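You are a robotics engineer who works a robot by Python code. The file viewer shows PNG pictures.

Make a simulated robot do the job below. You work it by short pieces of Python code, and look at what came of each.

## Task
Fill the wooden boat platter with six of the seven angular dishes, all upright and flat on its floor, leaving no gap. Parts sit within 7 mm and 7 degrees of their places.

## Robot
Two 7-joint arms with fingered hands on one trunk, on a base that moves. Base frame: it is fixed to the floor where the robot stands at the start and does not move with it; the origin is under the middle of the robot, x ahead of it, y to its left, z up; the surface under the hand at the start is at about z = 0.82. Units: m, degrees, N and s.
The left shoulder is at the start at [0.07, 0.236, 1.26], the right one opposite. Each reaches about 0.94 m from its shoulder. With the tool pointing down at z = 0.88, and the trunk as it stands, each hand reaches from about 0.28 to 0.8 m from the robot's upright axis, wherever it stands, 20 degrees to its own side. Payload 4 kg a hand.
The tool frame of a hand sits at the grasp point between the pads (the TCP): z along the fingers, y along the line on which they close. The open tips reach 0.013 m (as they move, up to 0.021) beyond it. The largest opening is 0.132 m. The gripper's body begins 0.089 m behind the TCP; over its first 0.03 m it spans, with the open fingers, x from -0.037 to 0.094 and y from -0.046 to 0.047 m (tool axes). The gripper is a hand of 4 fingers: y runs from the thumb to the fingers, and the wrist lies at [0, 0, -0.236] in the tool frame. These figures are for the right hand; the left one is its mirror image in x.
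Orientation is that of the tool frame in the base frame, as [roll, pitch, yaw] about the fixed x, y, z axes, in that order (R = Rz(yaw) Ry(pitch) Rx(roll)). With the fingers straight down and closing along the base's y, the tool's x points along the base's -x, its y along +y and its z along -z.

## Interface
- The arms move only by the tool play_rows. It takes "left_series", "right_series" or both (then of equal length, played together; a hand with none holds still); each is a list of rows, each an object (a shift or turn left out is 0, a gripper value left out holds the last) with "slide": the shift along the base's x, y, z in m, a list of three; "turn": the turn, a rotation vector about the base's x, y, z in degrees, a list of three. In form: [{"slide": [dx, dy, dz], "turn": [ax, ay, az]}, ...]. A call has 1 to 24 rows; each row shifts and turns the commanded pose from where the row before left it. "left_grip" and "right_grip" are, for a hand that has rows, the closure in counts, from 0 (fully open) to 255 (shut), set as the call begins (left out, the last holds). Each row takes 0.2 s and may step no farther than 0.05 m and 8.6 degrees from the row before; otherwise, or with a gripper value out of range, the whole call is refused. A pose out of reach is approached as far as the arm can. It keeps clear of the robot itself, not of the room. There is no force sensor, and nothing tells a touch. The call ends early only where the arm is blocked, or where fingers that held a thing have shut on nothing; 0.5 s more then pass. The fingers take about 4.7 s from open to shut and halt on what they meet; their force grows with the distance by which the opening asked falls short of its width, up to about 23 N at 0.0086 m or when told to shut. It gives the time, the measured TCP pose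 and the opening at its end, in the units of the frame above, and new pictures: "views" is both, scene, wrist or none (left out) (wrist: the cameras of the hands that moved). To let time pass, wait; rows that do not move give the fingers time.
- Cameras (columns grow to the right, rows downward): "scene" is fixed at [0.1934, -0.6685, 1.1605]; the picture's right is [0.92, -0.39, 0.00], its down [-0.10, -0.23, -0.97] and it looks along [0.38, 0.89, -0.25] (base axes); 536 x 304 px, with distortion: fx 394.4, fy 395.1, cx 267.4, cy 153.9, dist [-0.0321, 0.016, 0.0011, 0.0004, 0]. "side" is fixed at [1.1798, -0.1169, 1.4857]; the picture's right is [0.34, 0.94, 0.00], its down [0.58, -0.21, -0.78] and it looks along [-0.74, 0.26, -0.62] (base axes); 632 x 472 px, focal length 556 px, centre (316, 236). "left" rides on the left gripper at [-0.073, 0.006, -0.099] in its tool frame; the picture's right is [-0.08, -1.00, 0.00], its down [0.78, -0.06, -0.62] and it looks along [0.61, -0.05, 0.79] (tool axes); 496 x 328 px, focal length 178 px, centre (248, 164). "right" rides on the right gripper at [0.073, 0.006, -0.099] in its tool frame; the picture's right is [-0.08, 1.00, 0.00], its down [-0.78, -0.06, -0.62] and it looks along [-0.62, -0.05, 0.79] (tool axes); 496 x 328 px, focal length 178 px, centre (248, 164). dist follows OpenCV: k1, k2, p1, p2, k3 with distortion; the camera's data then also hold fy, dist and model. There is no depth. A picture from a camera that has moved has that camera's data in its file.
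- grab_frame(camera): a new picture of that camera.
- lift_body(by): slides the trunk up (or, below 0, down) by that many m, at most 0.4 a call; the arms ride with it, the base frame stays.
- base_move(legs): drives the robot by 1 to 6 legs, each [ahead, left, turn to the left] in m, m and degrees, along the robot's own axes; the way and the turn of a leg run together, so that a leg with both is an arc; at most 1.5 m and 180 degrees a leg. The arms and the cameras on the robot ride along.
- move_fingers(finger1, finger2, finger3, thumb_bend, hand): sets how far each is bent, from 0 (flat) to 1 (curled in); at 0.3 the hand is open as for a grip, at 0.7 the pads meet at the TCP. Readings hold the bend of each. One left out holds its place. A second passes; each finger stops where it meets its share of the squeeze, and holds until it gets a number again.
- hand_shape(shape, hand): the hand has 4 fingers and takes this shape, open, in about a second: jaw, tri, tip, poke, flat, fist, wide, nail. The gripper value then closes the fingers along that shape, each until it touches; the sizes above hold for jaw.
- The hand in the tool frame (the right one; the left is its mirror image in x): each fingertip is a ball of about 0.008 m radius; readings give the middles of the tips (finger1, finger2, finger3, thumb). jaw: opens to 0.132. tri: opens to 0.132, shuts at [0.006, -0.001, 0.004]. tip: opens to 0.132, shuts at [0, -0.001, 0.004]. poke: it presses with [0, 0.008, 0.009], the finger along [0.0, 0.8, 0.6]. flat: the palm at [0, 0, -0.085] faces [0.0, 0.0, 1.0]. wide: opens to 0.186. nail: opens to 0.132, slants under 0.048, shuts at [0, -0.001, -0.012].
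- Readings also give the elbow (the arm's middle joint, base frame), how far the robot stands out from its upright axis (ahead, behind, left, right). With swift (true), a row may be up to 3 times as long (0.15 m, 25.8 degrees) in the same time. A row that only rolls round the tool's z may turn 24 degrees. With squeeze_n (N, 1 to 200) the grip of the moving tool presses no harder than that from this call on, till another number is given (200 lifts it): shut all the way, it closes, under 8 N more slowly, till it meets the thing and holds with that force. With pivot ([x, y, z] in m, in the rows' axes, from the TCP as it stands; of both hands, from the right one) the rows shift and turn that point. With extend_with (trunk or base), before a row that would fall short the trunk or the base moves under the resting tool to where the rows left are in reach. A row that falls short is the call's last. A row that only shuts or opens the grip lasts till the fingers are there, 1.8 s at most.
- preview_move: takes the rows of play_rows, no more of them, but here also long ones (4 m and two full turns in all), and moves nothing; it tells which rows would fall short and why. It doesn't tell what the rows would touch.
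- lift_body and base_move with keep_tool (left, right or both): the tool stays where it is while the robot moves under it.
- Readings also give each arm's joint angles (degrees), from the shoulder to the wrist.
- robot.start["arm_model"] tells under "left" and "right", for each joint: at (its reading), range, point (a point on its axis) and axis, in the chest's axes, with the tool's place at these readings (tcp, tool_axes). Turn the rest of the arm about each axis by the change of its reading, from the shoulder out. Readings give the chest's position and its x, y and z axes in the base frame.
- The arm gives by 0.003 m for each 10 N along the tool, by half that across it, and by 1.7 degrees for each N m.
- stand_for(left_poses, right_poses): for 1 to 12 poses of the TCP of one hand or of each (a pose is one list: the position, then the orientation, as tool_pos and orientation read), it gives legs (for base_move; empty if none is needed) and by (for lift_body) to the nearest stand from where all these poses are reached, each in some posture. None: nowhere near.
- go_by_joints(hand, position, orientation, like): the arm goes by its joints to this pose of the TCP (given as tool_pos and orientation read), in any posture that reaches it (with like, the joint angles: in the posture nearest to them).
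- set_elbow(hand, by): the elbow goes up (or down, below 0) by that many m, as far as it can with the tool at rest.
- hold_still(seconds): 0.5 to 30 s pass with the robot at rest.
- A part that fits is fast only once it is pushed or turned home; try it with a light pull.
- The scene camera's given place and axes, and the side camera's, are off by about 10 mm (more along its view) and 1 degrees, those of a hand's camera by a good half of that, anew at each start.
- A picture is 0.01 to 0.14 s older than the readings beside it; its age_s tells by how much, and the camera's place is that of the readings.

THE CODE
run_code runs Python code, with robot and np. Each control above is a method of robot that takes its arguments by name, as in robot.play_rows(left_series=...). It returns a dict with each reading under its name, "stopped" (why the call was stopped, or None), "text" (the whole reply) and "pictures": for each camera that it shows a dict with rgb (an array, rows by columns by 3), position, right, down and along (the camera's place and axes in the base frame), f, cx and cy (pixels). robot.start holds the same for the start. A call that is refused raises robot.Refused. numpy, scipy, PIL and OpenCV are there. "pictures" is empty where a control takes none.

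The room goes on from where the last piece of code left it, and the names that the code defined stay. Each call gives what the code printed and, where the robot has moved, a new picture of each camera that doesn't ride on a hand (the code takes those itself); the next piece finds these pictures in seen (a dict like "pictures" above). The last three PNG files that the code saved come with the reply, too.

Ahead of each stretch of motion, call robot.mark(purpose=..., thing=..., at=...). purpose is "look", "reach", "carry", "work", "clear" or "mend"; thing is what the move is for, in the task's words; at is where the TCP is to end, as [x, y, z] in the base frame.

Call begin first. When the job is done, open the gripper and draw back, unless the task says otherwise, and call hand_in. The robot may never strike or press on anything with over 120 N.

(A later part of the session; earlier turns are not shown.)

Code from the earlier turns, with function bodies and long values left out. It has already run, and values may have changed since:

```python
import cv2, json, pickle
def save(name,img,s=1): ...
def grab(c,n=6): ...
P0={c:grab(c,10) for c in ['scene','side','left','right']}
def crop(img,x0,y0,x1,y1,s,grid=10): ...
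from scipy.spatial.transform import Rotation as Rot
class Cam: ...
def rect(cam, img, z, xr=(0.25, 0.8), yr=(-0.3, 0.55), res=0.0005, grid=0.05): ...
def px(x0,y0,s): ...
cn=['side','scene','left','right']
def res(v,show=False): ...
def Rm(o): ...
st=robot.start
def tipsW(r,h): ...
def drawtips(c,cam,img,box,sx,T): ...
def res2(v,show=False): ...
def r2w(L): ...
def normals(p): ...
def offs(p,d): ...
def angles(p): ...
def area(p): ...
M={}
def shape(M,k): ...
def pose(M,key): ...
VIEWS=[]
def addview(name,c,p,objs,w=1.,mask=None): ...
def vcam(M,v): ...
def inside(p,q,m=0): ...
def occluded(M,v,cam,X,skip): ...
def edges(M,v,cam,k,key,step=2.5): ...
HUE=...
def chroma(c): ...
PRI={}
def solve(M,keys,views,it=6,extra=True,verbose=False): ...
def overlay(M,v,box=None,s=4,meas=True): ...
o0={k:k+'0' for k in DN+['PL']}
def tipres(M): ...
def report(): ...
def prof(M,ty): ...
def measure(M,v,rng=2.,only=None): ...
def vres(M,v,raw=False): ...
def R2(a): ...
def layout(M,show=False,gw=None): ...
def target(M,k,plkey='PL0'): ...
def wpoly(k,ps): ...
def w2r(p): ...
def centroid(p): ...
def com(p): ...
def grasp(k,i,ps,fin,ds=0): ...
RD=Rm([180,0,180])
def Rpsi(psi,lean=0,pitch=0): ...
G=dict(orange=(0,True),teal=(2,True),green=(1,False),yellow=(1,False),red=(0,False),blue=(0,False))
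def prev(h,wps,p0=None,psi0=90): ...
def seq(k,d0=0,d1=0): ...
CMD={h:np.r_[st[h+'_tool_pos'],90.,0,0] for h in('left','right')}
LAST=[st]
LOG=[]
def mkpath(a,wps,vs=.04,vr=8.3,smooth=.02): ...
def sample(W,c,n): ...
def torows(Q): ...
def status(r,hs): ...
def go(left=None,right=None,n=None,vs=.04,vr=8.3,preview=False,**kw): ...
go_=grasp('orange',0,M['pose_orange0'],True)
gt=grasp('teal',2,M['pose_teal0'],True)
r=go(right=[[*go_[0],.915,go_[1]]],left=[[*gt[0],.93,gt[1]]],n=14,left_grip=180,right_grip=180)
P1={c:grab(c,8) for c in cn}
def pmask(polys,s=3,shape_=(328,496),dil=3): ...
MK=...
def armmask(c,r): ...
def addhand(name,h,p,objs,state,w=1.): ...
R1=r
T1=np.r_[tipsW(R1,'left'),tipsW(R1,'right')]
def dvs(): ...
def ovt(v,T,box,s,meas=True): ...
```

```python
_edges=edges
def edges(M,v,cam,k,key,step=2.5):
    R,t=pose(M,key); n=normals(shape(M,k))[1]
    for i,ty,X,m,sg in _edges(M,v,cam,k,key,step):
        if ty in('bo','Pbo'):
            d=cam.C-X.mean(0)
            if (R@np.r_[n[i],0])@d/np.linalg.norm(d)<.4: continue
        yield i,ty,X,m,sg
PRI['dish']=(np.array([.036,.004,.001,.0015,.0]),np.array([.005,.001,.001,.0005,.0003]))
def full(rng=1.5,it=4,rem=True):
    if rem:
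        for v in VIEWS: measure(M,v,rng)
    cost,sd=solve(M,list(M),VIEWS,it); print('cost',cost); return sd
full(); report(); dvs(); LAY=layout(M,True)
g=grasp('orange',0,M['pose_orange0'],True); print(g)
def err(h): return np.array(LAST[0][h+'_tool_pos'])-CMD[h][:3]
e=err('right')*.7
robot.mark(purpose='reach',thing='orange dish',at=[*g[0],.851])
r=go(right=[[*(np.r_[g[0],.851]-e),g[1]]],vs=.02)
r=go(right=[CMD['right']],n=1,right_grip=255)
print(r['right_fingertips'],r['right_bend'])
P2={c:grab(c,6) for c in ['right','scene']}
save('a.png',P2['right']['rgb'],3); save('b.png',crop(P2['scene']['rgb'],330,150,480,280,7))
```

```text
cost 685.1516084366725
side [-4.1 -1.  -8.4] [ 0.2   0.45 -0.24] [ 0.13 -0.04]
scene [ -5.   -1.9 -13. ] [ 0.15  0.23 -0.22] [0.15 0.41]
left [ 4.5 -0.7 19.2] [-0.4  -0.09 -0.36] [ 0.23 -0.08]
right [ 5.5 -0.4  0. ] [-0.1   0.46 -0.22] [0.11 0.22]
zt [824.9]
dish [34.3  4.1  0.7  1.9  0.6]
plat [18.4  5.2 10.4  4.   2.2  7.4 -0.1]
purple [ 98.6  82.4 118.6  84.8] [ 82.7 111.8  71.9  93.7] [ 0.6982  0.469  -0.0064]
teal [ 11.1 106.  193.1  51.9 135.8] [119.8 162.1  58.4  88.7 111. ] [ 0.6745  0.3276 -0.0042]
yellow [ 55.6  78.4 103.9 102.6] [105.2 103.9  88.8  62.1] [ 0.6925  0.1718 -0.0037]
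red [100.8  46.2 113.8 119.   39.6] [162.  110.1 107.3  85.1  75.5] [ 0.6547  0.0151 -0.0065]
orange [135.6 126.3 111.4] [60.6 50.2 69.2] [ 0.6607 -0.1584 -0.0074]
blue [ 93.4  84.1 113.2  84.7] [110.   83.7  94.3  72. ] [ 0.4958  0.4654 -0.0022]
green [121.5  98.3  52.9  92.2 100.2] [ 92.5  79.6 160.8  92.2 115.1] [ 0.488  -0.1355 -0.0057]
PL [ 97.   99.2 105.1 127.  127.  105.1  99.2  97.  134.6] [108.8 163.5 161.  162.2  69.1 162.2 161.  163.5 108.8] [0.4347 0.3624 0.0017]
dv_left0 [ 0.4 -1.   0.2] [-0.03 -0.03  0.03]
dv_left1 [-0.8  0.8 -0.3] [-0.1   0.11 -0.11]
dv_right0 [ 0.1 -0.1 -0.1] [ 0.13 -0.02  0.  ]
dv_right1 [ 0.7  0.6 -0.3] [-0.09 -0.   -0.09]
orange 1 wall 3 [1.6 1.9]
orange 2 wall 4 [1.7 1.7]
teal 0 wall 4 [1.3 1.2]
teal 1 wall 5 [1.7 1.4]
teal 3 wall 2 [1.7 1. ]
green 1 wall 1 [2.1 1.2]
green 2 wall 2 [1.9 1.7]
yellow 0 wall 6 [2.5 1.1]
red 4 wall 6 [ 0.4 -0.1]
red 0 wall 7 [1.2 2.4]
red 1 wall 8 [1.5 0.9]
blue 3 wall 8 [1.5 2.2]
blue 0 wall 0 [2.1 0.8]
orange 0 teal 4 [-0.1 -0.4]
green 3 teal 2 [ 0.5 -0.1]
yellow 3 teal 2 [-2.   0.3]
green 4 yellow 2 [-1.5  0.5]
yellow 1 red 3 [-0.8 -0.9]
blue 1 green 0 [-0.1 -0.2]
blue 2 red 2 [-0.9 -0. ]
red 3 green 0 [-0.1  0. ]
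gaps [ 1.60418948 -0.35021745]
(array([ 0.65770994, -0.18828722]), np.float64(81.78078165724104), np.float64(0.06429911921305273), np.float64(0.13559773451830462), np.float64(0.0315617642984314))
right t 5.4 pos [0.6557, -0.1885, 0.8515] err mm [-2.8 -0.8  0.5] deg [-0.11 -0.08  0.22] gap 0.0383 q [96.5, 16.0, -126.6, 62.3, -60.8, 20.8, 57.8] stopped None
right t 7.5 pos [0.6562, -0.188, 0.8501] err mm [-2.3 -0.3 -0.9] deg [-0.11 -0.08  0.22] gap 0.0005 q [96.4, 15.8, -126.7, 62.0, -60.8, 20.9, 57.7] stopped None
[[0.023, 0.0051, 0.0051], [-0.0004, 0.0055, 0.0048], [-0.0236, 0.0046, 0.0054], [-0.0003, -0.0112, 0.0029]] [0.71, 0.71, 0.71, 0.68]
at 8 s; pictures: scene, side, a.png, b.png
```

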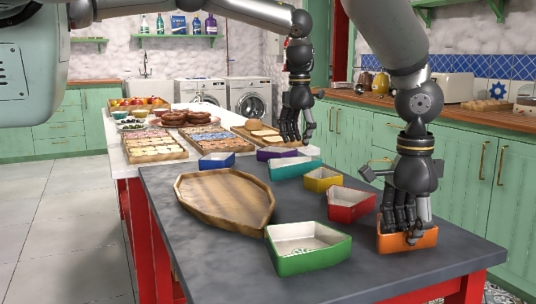

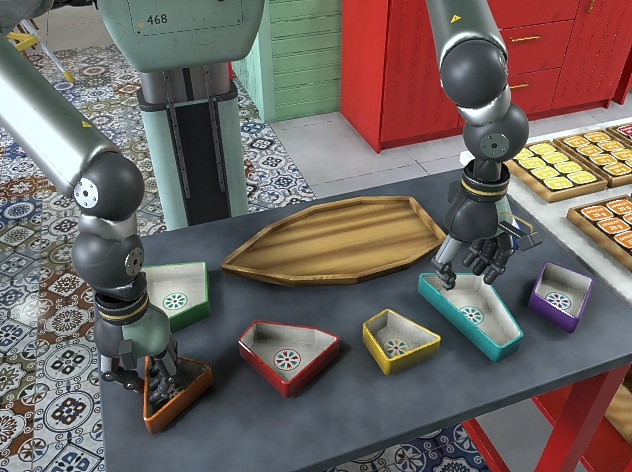

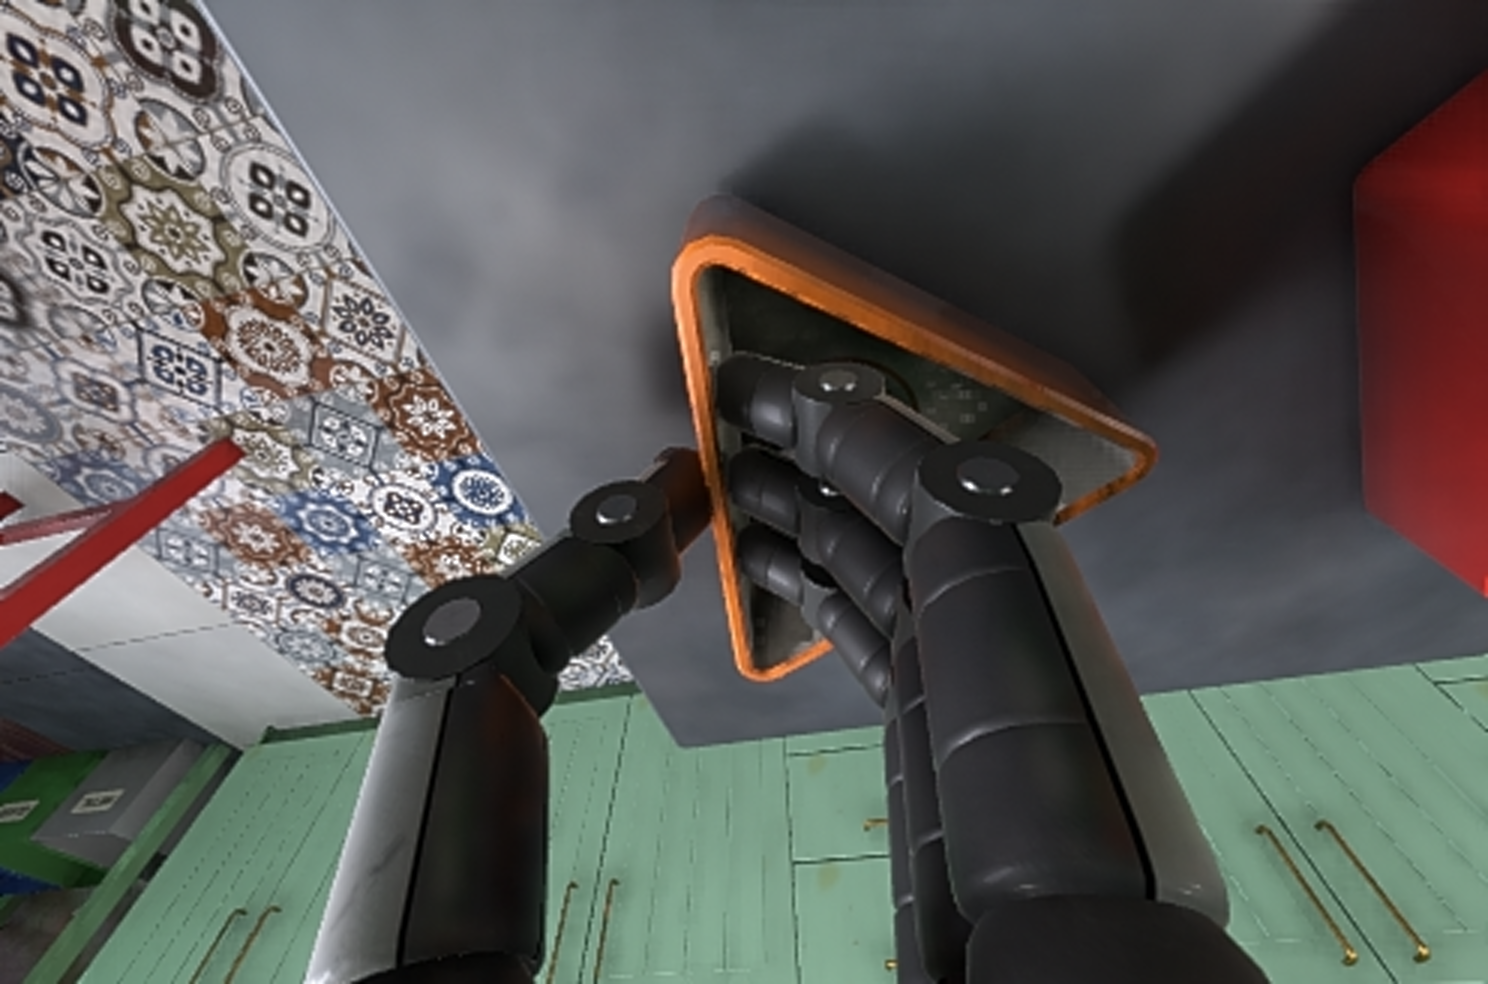

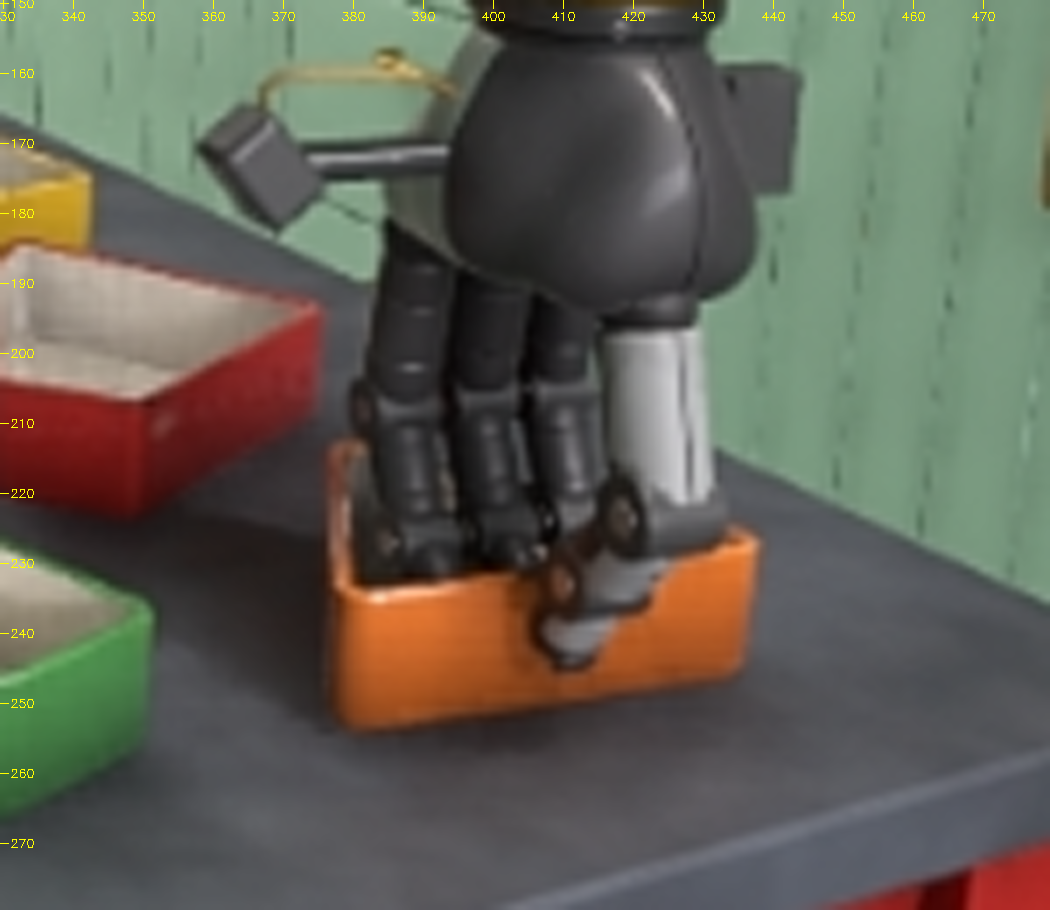

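```python
MK['right','shut']=pmask([[(305,984),(385,640),(500,570),(570,500),(660,445),(705,450),(712,540),(660,610),(560,690),(550,984)],[(720,350),(880,360),(970,440),(1060,470),(1130,620),(1270,984),(885,984),(885,700),(740,570)]],dil=2)
R2g=r
CUR=dict(o0)
def TCP(h,r=None):
    r=r or LAST[0]; return Rm(r[h+'_orientation']),np.array(r[h+'_tool_pos'])
def to6(R,t):
    zax=R[:,2]; ax=np.cross([0,0,1],zax); s_=np.linalg.norm(ax); rv=ax/s_*np.arcsin(s_) if s_>1e-9 else np.zeros(3)
    Rz=Rot.from_rotvec(rv).as_matrix().T@R; return np.r_[t[0],t[1],np.arctan2(Rz[1,0],Rz[0,0]),t[2],rv[0],rv[1]]
HOLD={}
def sethold(h,key,r=None):
    Rt,pt=TCP(h,r); R,t=pose(M,key); HOLD[h]=(Rt.T@R,Rt.T@(t-pt))
def predheld(h):
    Rt,pt=TCP(h); return to6(Rt@HOLD[h][0],pt+Rt@HOLD[h][1])
sethold('right','orange0'); HOLD['right'][1][1]-=.002
robot.mark(purpose='carry',thing='orange dish',at=[*grasp('orange',0,target(M,'orange'),True)[0],.857])
c_=CMD['right'].copy(); c_[2]=.91
r=go(right=[c_],vs=.015); print(r['right_fingertips'])
P3={c:grab(c,6) for c in ['right','scene','side']}
M['pose_orangeH']=predheld('right'); ob=dict(CUR,orange='orangeH')
vs_=[addhand('right3','right',P3['right'],ob,'shut')]+[addview(c+'3',c,P3[c],dict(ob),.6,armmask(c,r)) for c in('side','scene')]
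save('a.png',overlay(M,vs_[0],(150,0,496,260),4)); save('b.png',overlay(M,vs_[2],(330,130,480,260),7))
```

```text
right t 9.0 pos [0.6568, -0.1884, 0.9098] err mm [-1.7 -0.7 -0.2] deg [-0.11 -0.08  0.22] gap 0.0004 q [102.2, 17.3, -124.5, 65.4, -66.0, 22.7, 57.4] stopped None
[[0.023, 0.0051, 0.0051], [-0.0004, 0.0055, 0.0048], [-0.0226, 0.0058, 0.0052], [0.0, -0.0092, 0.0015]]
at 9 s; pictures: scene, side, a.png, b.png
```

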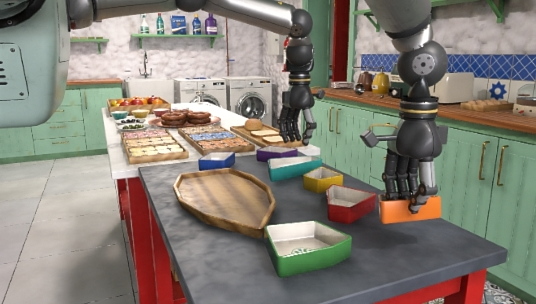

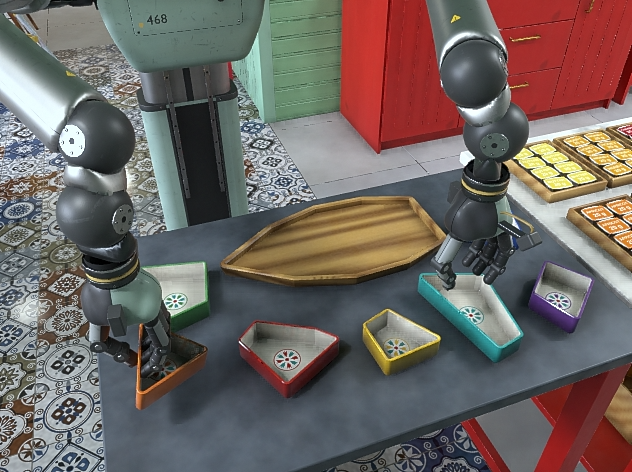

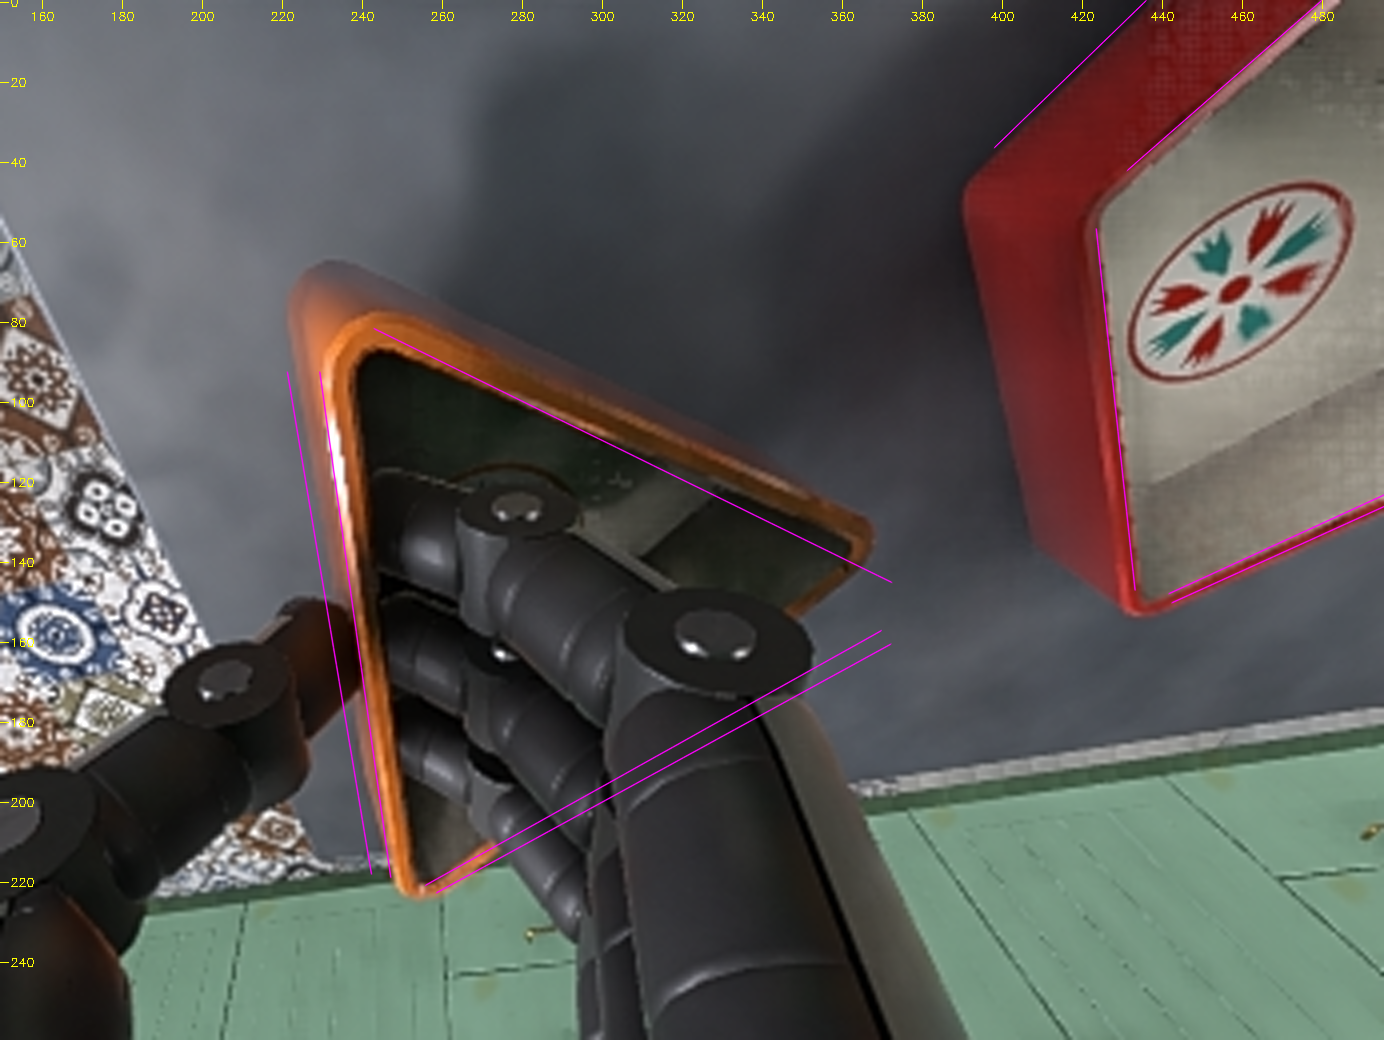

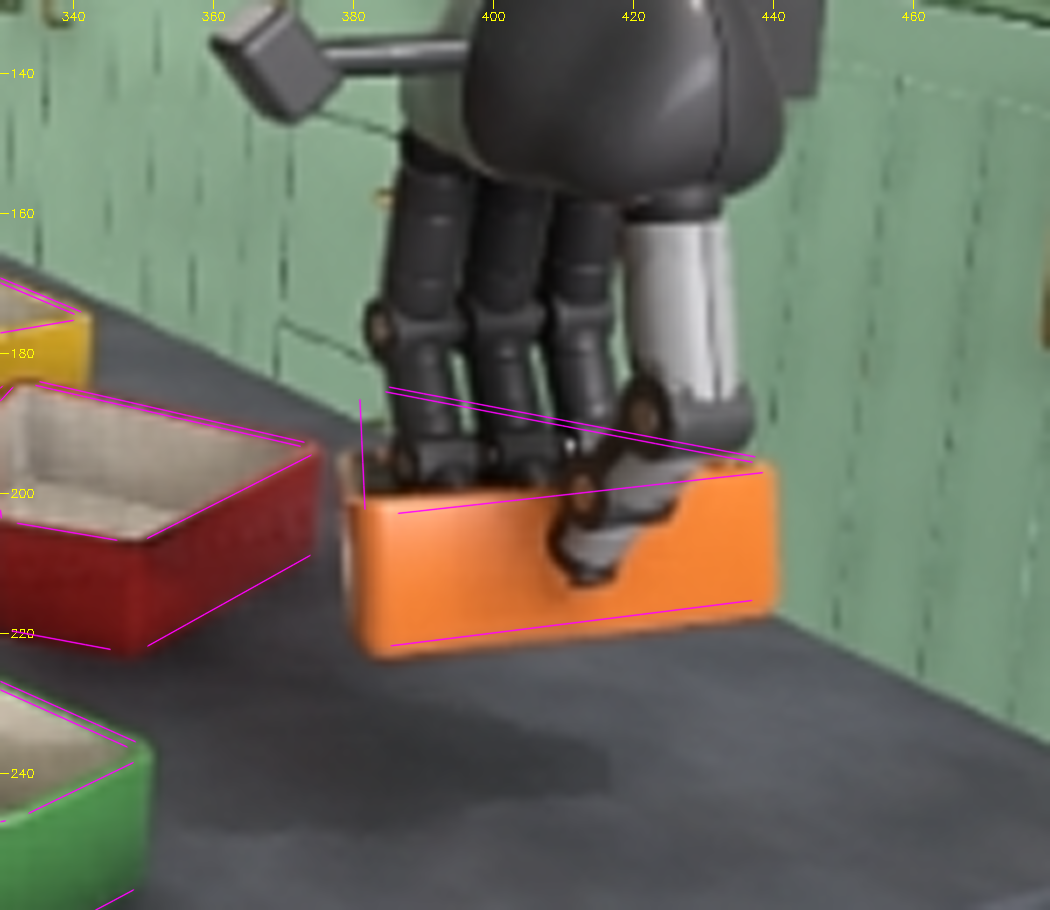

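```python
def inhand(h,k,key,i,r=None):
    Rt,pt=TCP(h,r); R,t=pose(M,key); p=shape(M,k); tt,n,L=normals(p)
    up=Rt.T@R[:,2]; u=Rt.T@R@np.r_[tt[i],0]; a=Rt.T@(R@np.r_[p[i]-n[i]*M['dish'][1]/2,M['dish'][0]]+t-pt); s_=-a[0]/u[0]; a=a+u*s_
    print(k,'in hand: roll %.1f pitch %.1f yaw %.1f; rim at tool y,z'%(np.degrees(np.arctan2(up[1],-up[2])),np.degrees(np.arctan2(up[0],-up[2])),np.degrees(np.arctan(u[1]/u[0]))),(a[1:]*1000).round(1),'s %.1f'%(s_*1000),'| world tilt',np.degrees(M['pose_'+key][4:]).round(1),'bottom z',(np.c_[p,np.zeros(len(p))]@R.T+t)[:,2].round(4))
def fitheld(h,k,key,views,rolls=(0,),pitches=(0,),rngs=(5,3,2,1.5)):
    Rt,pt=TCP(h); R0,t0=pose(M,key); piv=pt+Rt@np.array([0,-.002,.004]); best=None
    for ro in rolls:
      for pi in pitches:
        dR=Rt@Rot.from_euler('xy',[ro,pi],degrees=True).as_matrix()@Rt.T; M['pose_'+key]=to6(dR@R0,piv+dR@(t0-piv))
        PRI['pose_'+key]=(M['pose_'+key].copy(),np.array([.004,.004,.05,.005,.1,.1]))
        for rng in rngs:
            for v in views: measure(M,v,rng if v['c'] in('left','right') else max(1.5,rng*.6),only=[k])
            solve(M,['pose_'+key],views,3,extra=False)
        sc_=sum((np.exp(-e**2/.5)*m['w']).sum() for v in views for e,m in zip(vres(M,v,True),v['meas']) if m['k']==k)
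        if best is None or sc_>best[0]: best=(sc_,M['pose_'+key].copy())
    M['pose_'+key]=best[1]; PRI.pop('pose_'+key)
    for v in views: measure(M,v,1.5,only=[k])
    print('score',best[0])
fitheld('right','orange','orangeH',vs_,rolls=(8,12,16))
for v in vs_: measure(M,v,2)
solve(M,['pose_orangeH','dv_right3'],vs_,4,False); inhand('right','orange','orangeH',0)
save('a.png',overlay(M,vs_[0],(150,0,496,260),4)); save('b.png',np.hstack([overlay(M,vs_[2],(350,140,470,260),7),overlay(M,vs_[1],(110,300,230,420),7)]))
```

```text
score 59.856648736776656
orange in hand: roll 11.7 pitch -2.1 yaw -0.3; rim at tool y,z [ 1.7 -6.6] s 59.5 | world tilt [-11.4   3.6] bottom z [0.8855 0.8806 0.8637]
at 9 s; pictures: a.png, b.png
```

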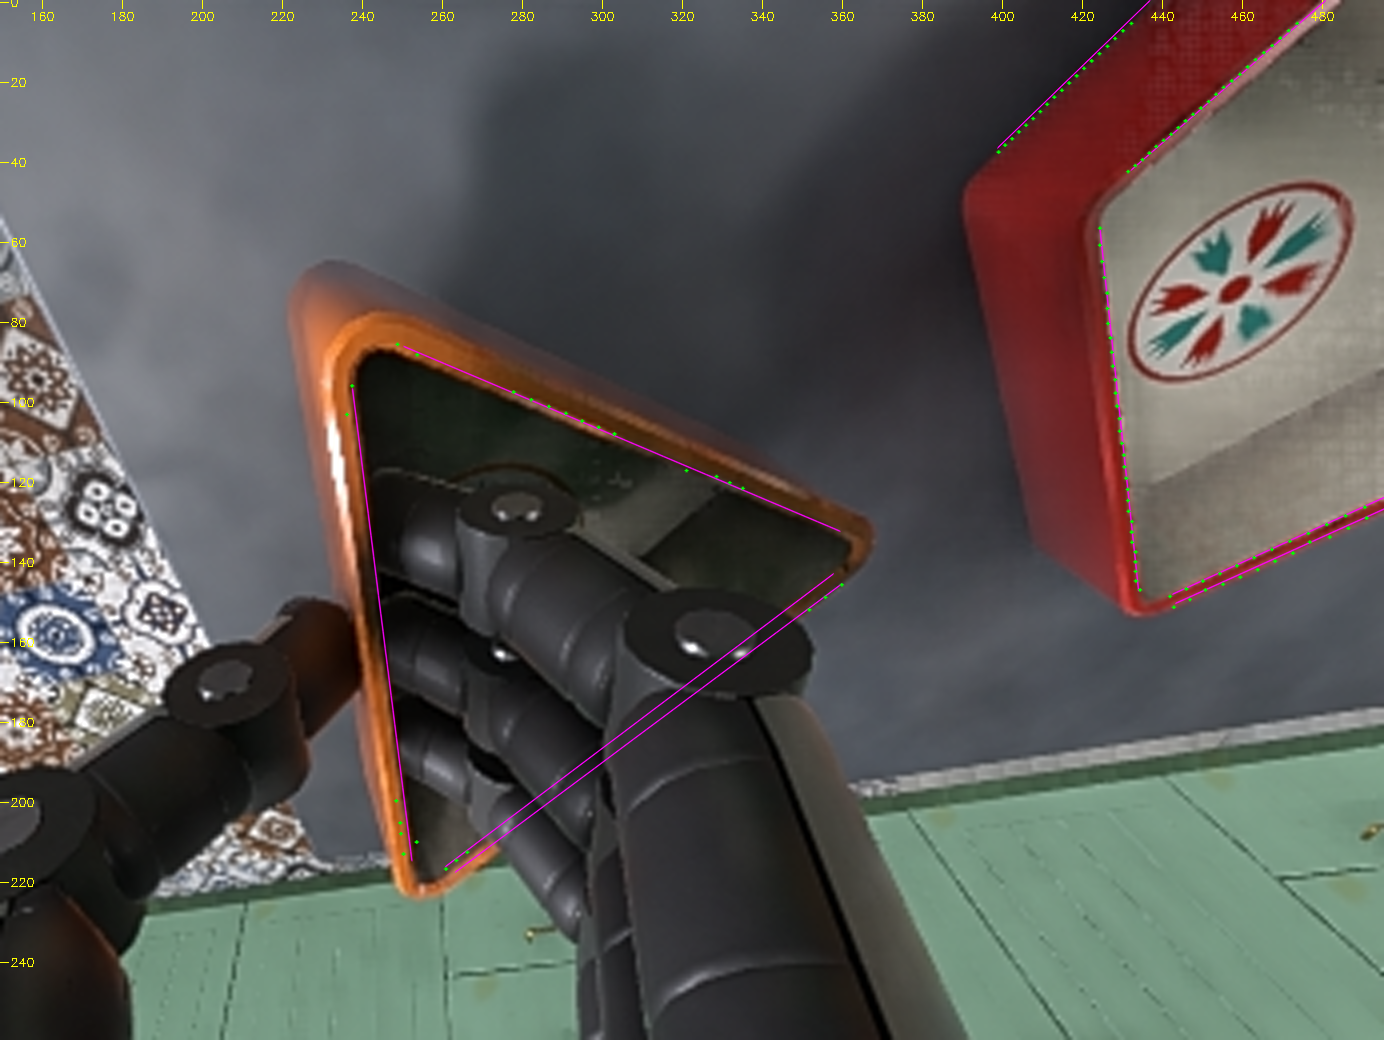

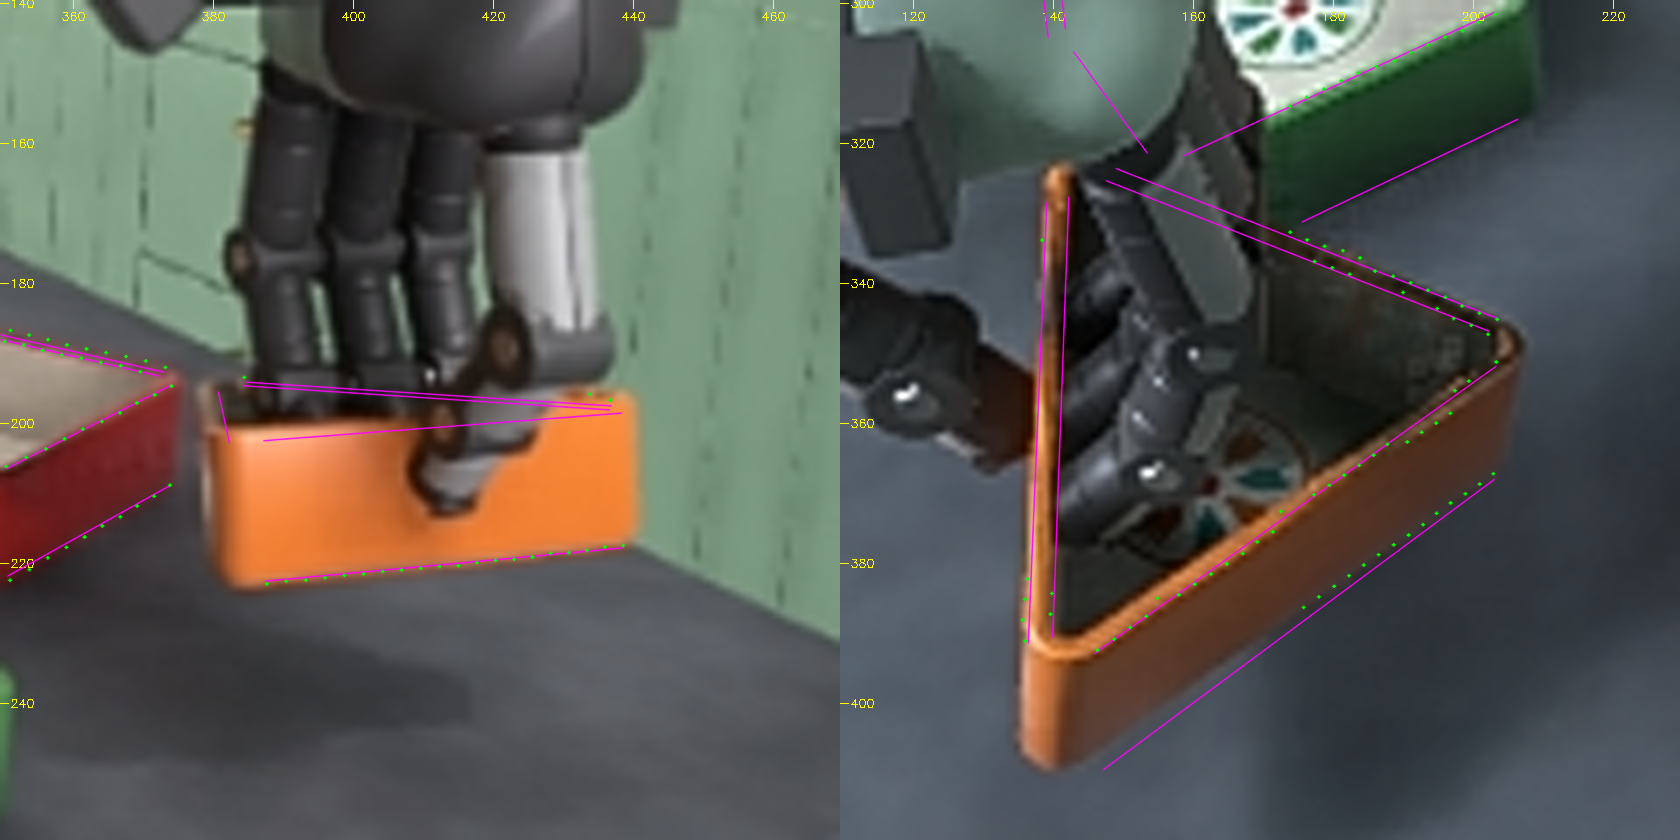

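```python
def measure(M,v,rng=2.,only=None):
    cam=vcam(M,v); img=v['p']['rgbf']; Hh,Ww=img.shape[:2]; out=[m for m in v['meas'] if only is not None and m['k'] not in only]
    for k,key in v['objs'].items():
        if only is not None and k not in only: continue
        hv=chroma(np.array(HUE[k])); hv/=np.linalg.norm(hv)
        for i,ty,X,m,sg in edges(M,v,cam,k,key):
            if (k,i,ty) in v.get('skip',()) or (k,ty) in v.get('skip',()): continue
            uv=cam.proj(X); tg=uv[-1]-uv[0]; tg/=np.linalg.norm(tg); nn=np.array([tg[1],-tg[0]]); dv=(cam.proj(X+m*.001)-uv)@nn
            if dv.mean()<0: nn=-nn
            ok=(uv[:,0]>4)&(uv[:,0]<Ww-5)&(uv[:,1]>4)&(uv[:,1]<Hh-5)&~occluded(M,v,cam,X,k)
            if v['mask'] is not None: ok&=v['mask'][np.clip(uv[:,1].round().astype(int),0,Hh-1),np.clip(uv[:,0].round().astype(int),0,Ww-1)]==0
            if ok.sum()<2: continue
            ppm=abs(dv[ok].mean()); uv=uv[ok]; ts=np.arange(-np.ceil(rng)-3,np.ceil(rng)+3.01,.25)
            q=uv[:,None,None,:]+ts[None,:,None,None]*nn+np.array([-1,0,1])[None,None,:,None]*tg
            pr=cv2.remap(img,q[...,0].reshape(len(uv),-1).astype(np.float32),q[...,1].reshape(len(uv),-1).astype(np.float32),cv2.INTER_CUBIC,borderMode=cv2.BORDER_REPLICATE).reshape(len(uv),len(ts),3,3).mean(2)
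            ch=chroma(pr)@hv; lum=pr@np.array([.299,.587,.114]); thr=np.full(len(uv),5.)
            if ty in('to','Pto','bo','Pbo'): f=-ch
            elif ty in('ti','tc'):
                mn=pr[...,np.argmin(HUE[k])]; jm=np.argmax(np.where(ts>-rng,ch,-99),1); ar=np.arange(len(uv))
                br=mn[:,:6].mean(1)-mn[ar,jm]>45
                f=np.where(br[:,None],ch*.5-mn,ch/(lum+30)*60); thr=np.where(br,18,5)
            elif ty in('Ptc','Pfl'): f=-lum
            elif ty=='Pch': f=lum
            g=np.zeros_like(f); g[:,2:-2]=f[:,4:]-f[:,:-4]; gl=np.zeros_like(f); gl[:,2:-2]=lum[:,4:]-lum[:,:-4]; pts=[]; ws=[]
            idx=np.where(abs(ts)<=rng)[0]
            for j in range(len(uv)):
                b=idx[np.argmax(g[j,idx])]
                if b in(idx[0],idx[-1]) or g[j,b]<thr[j]: continue
                if k!='PL':
                    bb=b+(4 if ty in('ti','tc') else -4); cc=chroma(pr[j,bb])
                    if cc@hv<8 or cc@hv/np.linalg.norm(cc)<.8: continue
                G=g[j]; wt=1.
                if ty not in('Ptc','Pfl','Pch'):
                    s_=np.sign(gl[j,b-2:b+3].sum()); b2=b-3+np.argmax(s_*gl[j,b-3:b+4])
                    if s_*gl[j,b2]>min(14,3+.12*lum[j,b]) and abs(b2-b)<3: G=s_*gl[j]; b=b2
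                    else: wt=.35
                w=np.clip(G[b-4:b+5]-.5*G[b],0,None); t0=(w*ts[b-4:b+5]).sum()/w.sum()
                pts.append(uv[j]+t0*nn); ws.append(wt)
            if len(pts)>=2: out.append(dict(k=k,key=key,i=i,ty=ty,uv=np.array(pts),sg=sg,ppm=ppm,w=np.array(ws)))
    v['meas']=out
fitheld('right','orange','orangeH',vs_,rolls=(-2,0,2))
solve(M,['pose_orangeH','dv_right3'],vs_,4,False); inhand('right','orange','orangeH',0)
full(); report(); inhand('right','orange','orangeH',0)
save('a.png',overlay(M,vs_[0],(150,0,496,260),4)); save('b.png',np.hstack([overlay(M,vs_[2],(350,140,470,260),7),overlay(M,vs_[1],(110,300,230,420),7)]))
```

```text
score 58.32866224179179
orange in hand: roll 12.0 pitch -1.8 yaw -1.5; rim at tool y,z [ 1.6 -7.3] s 58.4 | world tilt [-11.8   3.4] bottom z [0.8862 0.8813 0.8639]
cost 833.0757042304708
side [-3.6 -1.7 -7.8] [ 0.24  0.48 -0.24] [ 0.18 -0.01]
scene [ -6.2  -1.7 -12.5] [ 0.12  0.14 -0.17] [0.23 0.43]
left [ 4.4 -0.8 19.4] [-0.39 -0.13 -0.35] [ 0.32 -0.05]
right [5.1 0.5 0.2] [-0.32  0.4  -0.2 ] [0.19 0.22]
zt [824.7]
dish [34.8  4.   0.9  2.1  0.8]
plat [19.   5.9 10.3  4.   1.9  6.7 -0.2]
purple [ 98.4  82.1 118.2  84.6] [ 82.8 111.5  72.2  93.5] [ 0.6982  0.4686 -0.0064]
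teal [ 10.7 105.7 192.6  51.4 135.7] [120.7 161.1  58.5  88.5 111.2] [ 0.6746  0.3276 -0.0042]
yellow [ 53.3  78.2 103.4 102.8] [105.7 104.5  88.5  61.3] [ 0.6926  0.1719 -0.0035]
red [ 97.4  45.7 113.7 119.   42.9] [163.7 110.3 107.3  85.2  73.5] [ 0.6545  0.0148 -0.0064]
orange [134.2 125.5 111.2] [60.7 50.6 68.8] [ 0.6606 -0.1581 -0.0066]
blue [ 93.8  84.4 112.9  84.4] [110.   83.3  94.4  72.3] [ 0.496   0.4647 -0.0022]
green [121.6  98.9  52.4  91.3 100.1] [ 92.5  79.1 160.5  92.7 115.1] [ 0.4882 -0.1355 -0.0058]
PL [ 96.5  99.1 105.1 126.8 126.8 105.1  99.1  96.5 134.5] [108.8 163.5 161.  162.3  69.  162.3 161.  163.5 108.8] [0.4352 0.3618 0.0016]
orange in hand: roll 12.5 pitch -2.2 yaw -1.5; rim at tool y,z [ 1.9 -8.2] s 57.8 | world tilt [-12.2   3.8] bottom z [0.8868 0.8812 0.8635]
at 9 s; pictures: a.png, b.png
```

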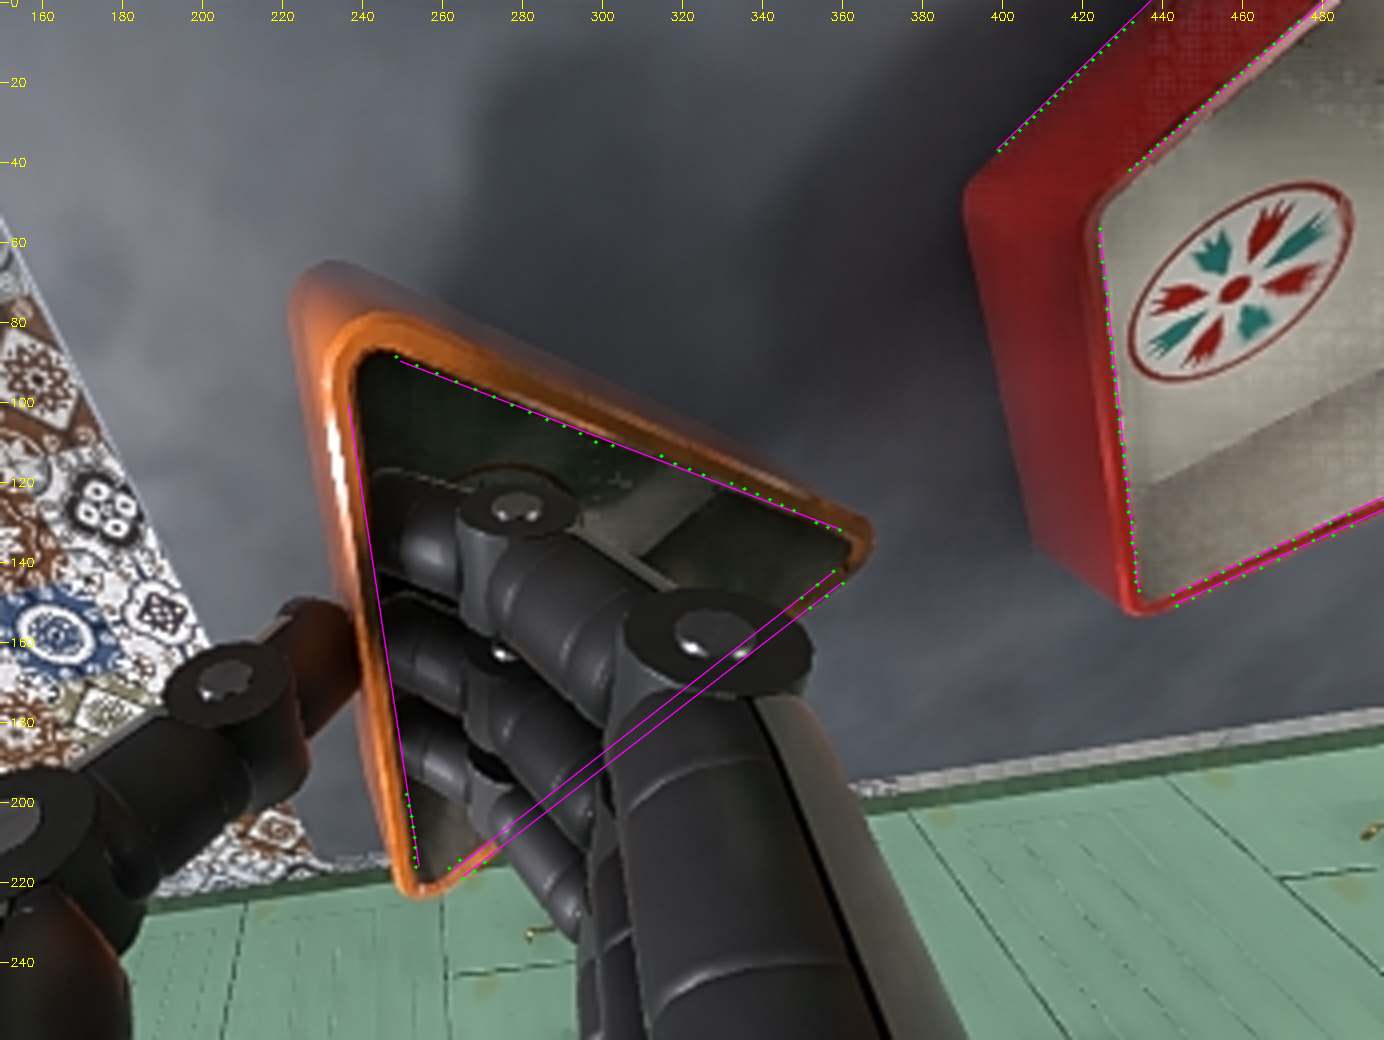

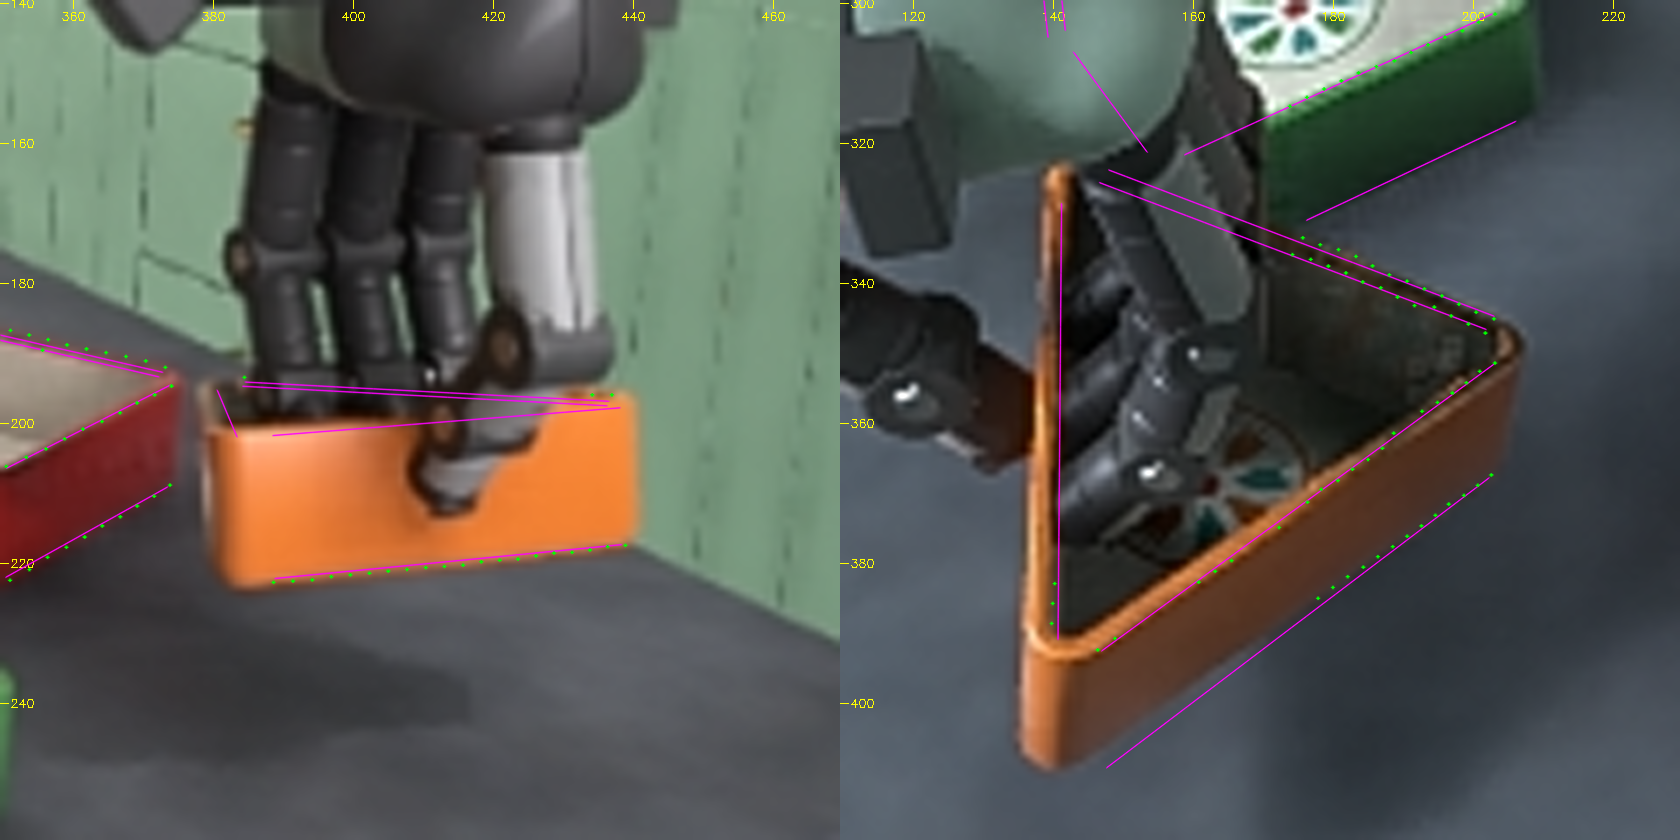

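```python
def tcpfor(h,ps,z,near):
    Rd=Rot.from_rotvec([0,0,ps[2]]).as_matrix(); Rt=Rd@HOLD[h][0].T; pt=np.array([ps[0],ps[1],z])-Rt@HOLD[h][1]
    l,p,a=Rot.from_matrix(RD.T@Rt).as_euler('xyz',degrees=True); psi=90-a; psi+=360*round((near-psi)/360)
    return np.r_[pt,psi,l,p]
def dropviews(ns):
    for n_ in ns:
        VIEWS[:]=[v for v in VIEWS if v['name']!=n_]; M.pop('dv_'+n_,None)
sethold('right','orangeH'); H_or=HOLD['right']
dropviews(['right3','side3','scene3']); M.pop('pose_orangeH'); full(); LAY=layout(M)
ZF=lambda:M['zt'][0]+M['plat'][1]
tg=target(M,'orange'); w1=tcpfor('right',tg+[0,.008,0],ZF()+.022,265); print(w1)
c_=CMD['right'].copy(); a_=c_+(w1-c_)*.15; a_[2]=.925; a_[4:]=w1[4:]*.7; b_=c_+(w1-c_)*.88; b_[2]=.915; b_[4:]=w1[4:]
r=go(right=[a_,b_,w1],preview=True)
if 'every row' in r['text']:
    r=go(right=[a_,b_,w1],vr=8.5); print(r['right_fingertips'])
    P4={c:grab(c,6) for c in cn}
    M['pose_orangeH']=predheld('right'); ob=dict(CUR,orange='orangeH')
    vs_=[addhand('right4','right',P4['right'],ob,'shut')]+[addview(c+'4',c,P4[c],dict(ob),.6,armmask(c,r)) for c in('side','scene')]
    save('a.png',overlay(M,vs_[0],(0,0,496,300),3)); save('b.png',np.hstack([overlay(M,vs_[2],(170,140,290,250),7),overlay(M,vs_[1],(205,185,335,295),7)]))
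```

```text
cost 684.5624911534311
[ 4.39909469e-01  7.14754585e-02  8.78865657e-01  2.63232888e+02
 -1.25181958e+01 -2.10717865e+00]
every row is in reach
right fingertips at the last pose, as now bent (base frame): [[0.459, 0.063, 0.875], [0.436, 0.066, 0.875], [0.413, 0.068, 0.877], [0.438, 0.081, 0.875]]
right t 14.2 pos [0.4383, 0.0716, 0.8794] err mm [-1.6  0.1  0.5] deg [0.05 0.29 0.07] gap 0.0011 q [105.8, -17.4, -123.3, 83.1, -65.9, 24.8, -75.9] stopped None
[[0.0232, 0.0057, 0.0048], [-0.0004, 0.0055, 0.0048], [-0.0229, 0.0052, 0.0036], [0.0, -0.0092, 0.0015]]
at 14 s; pictures: scene, side, a.png, b.png
```

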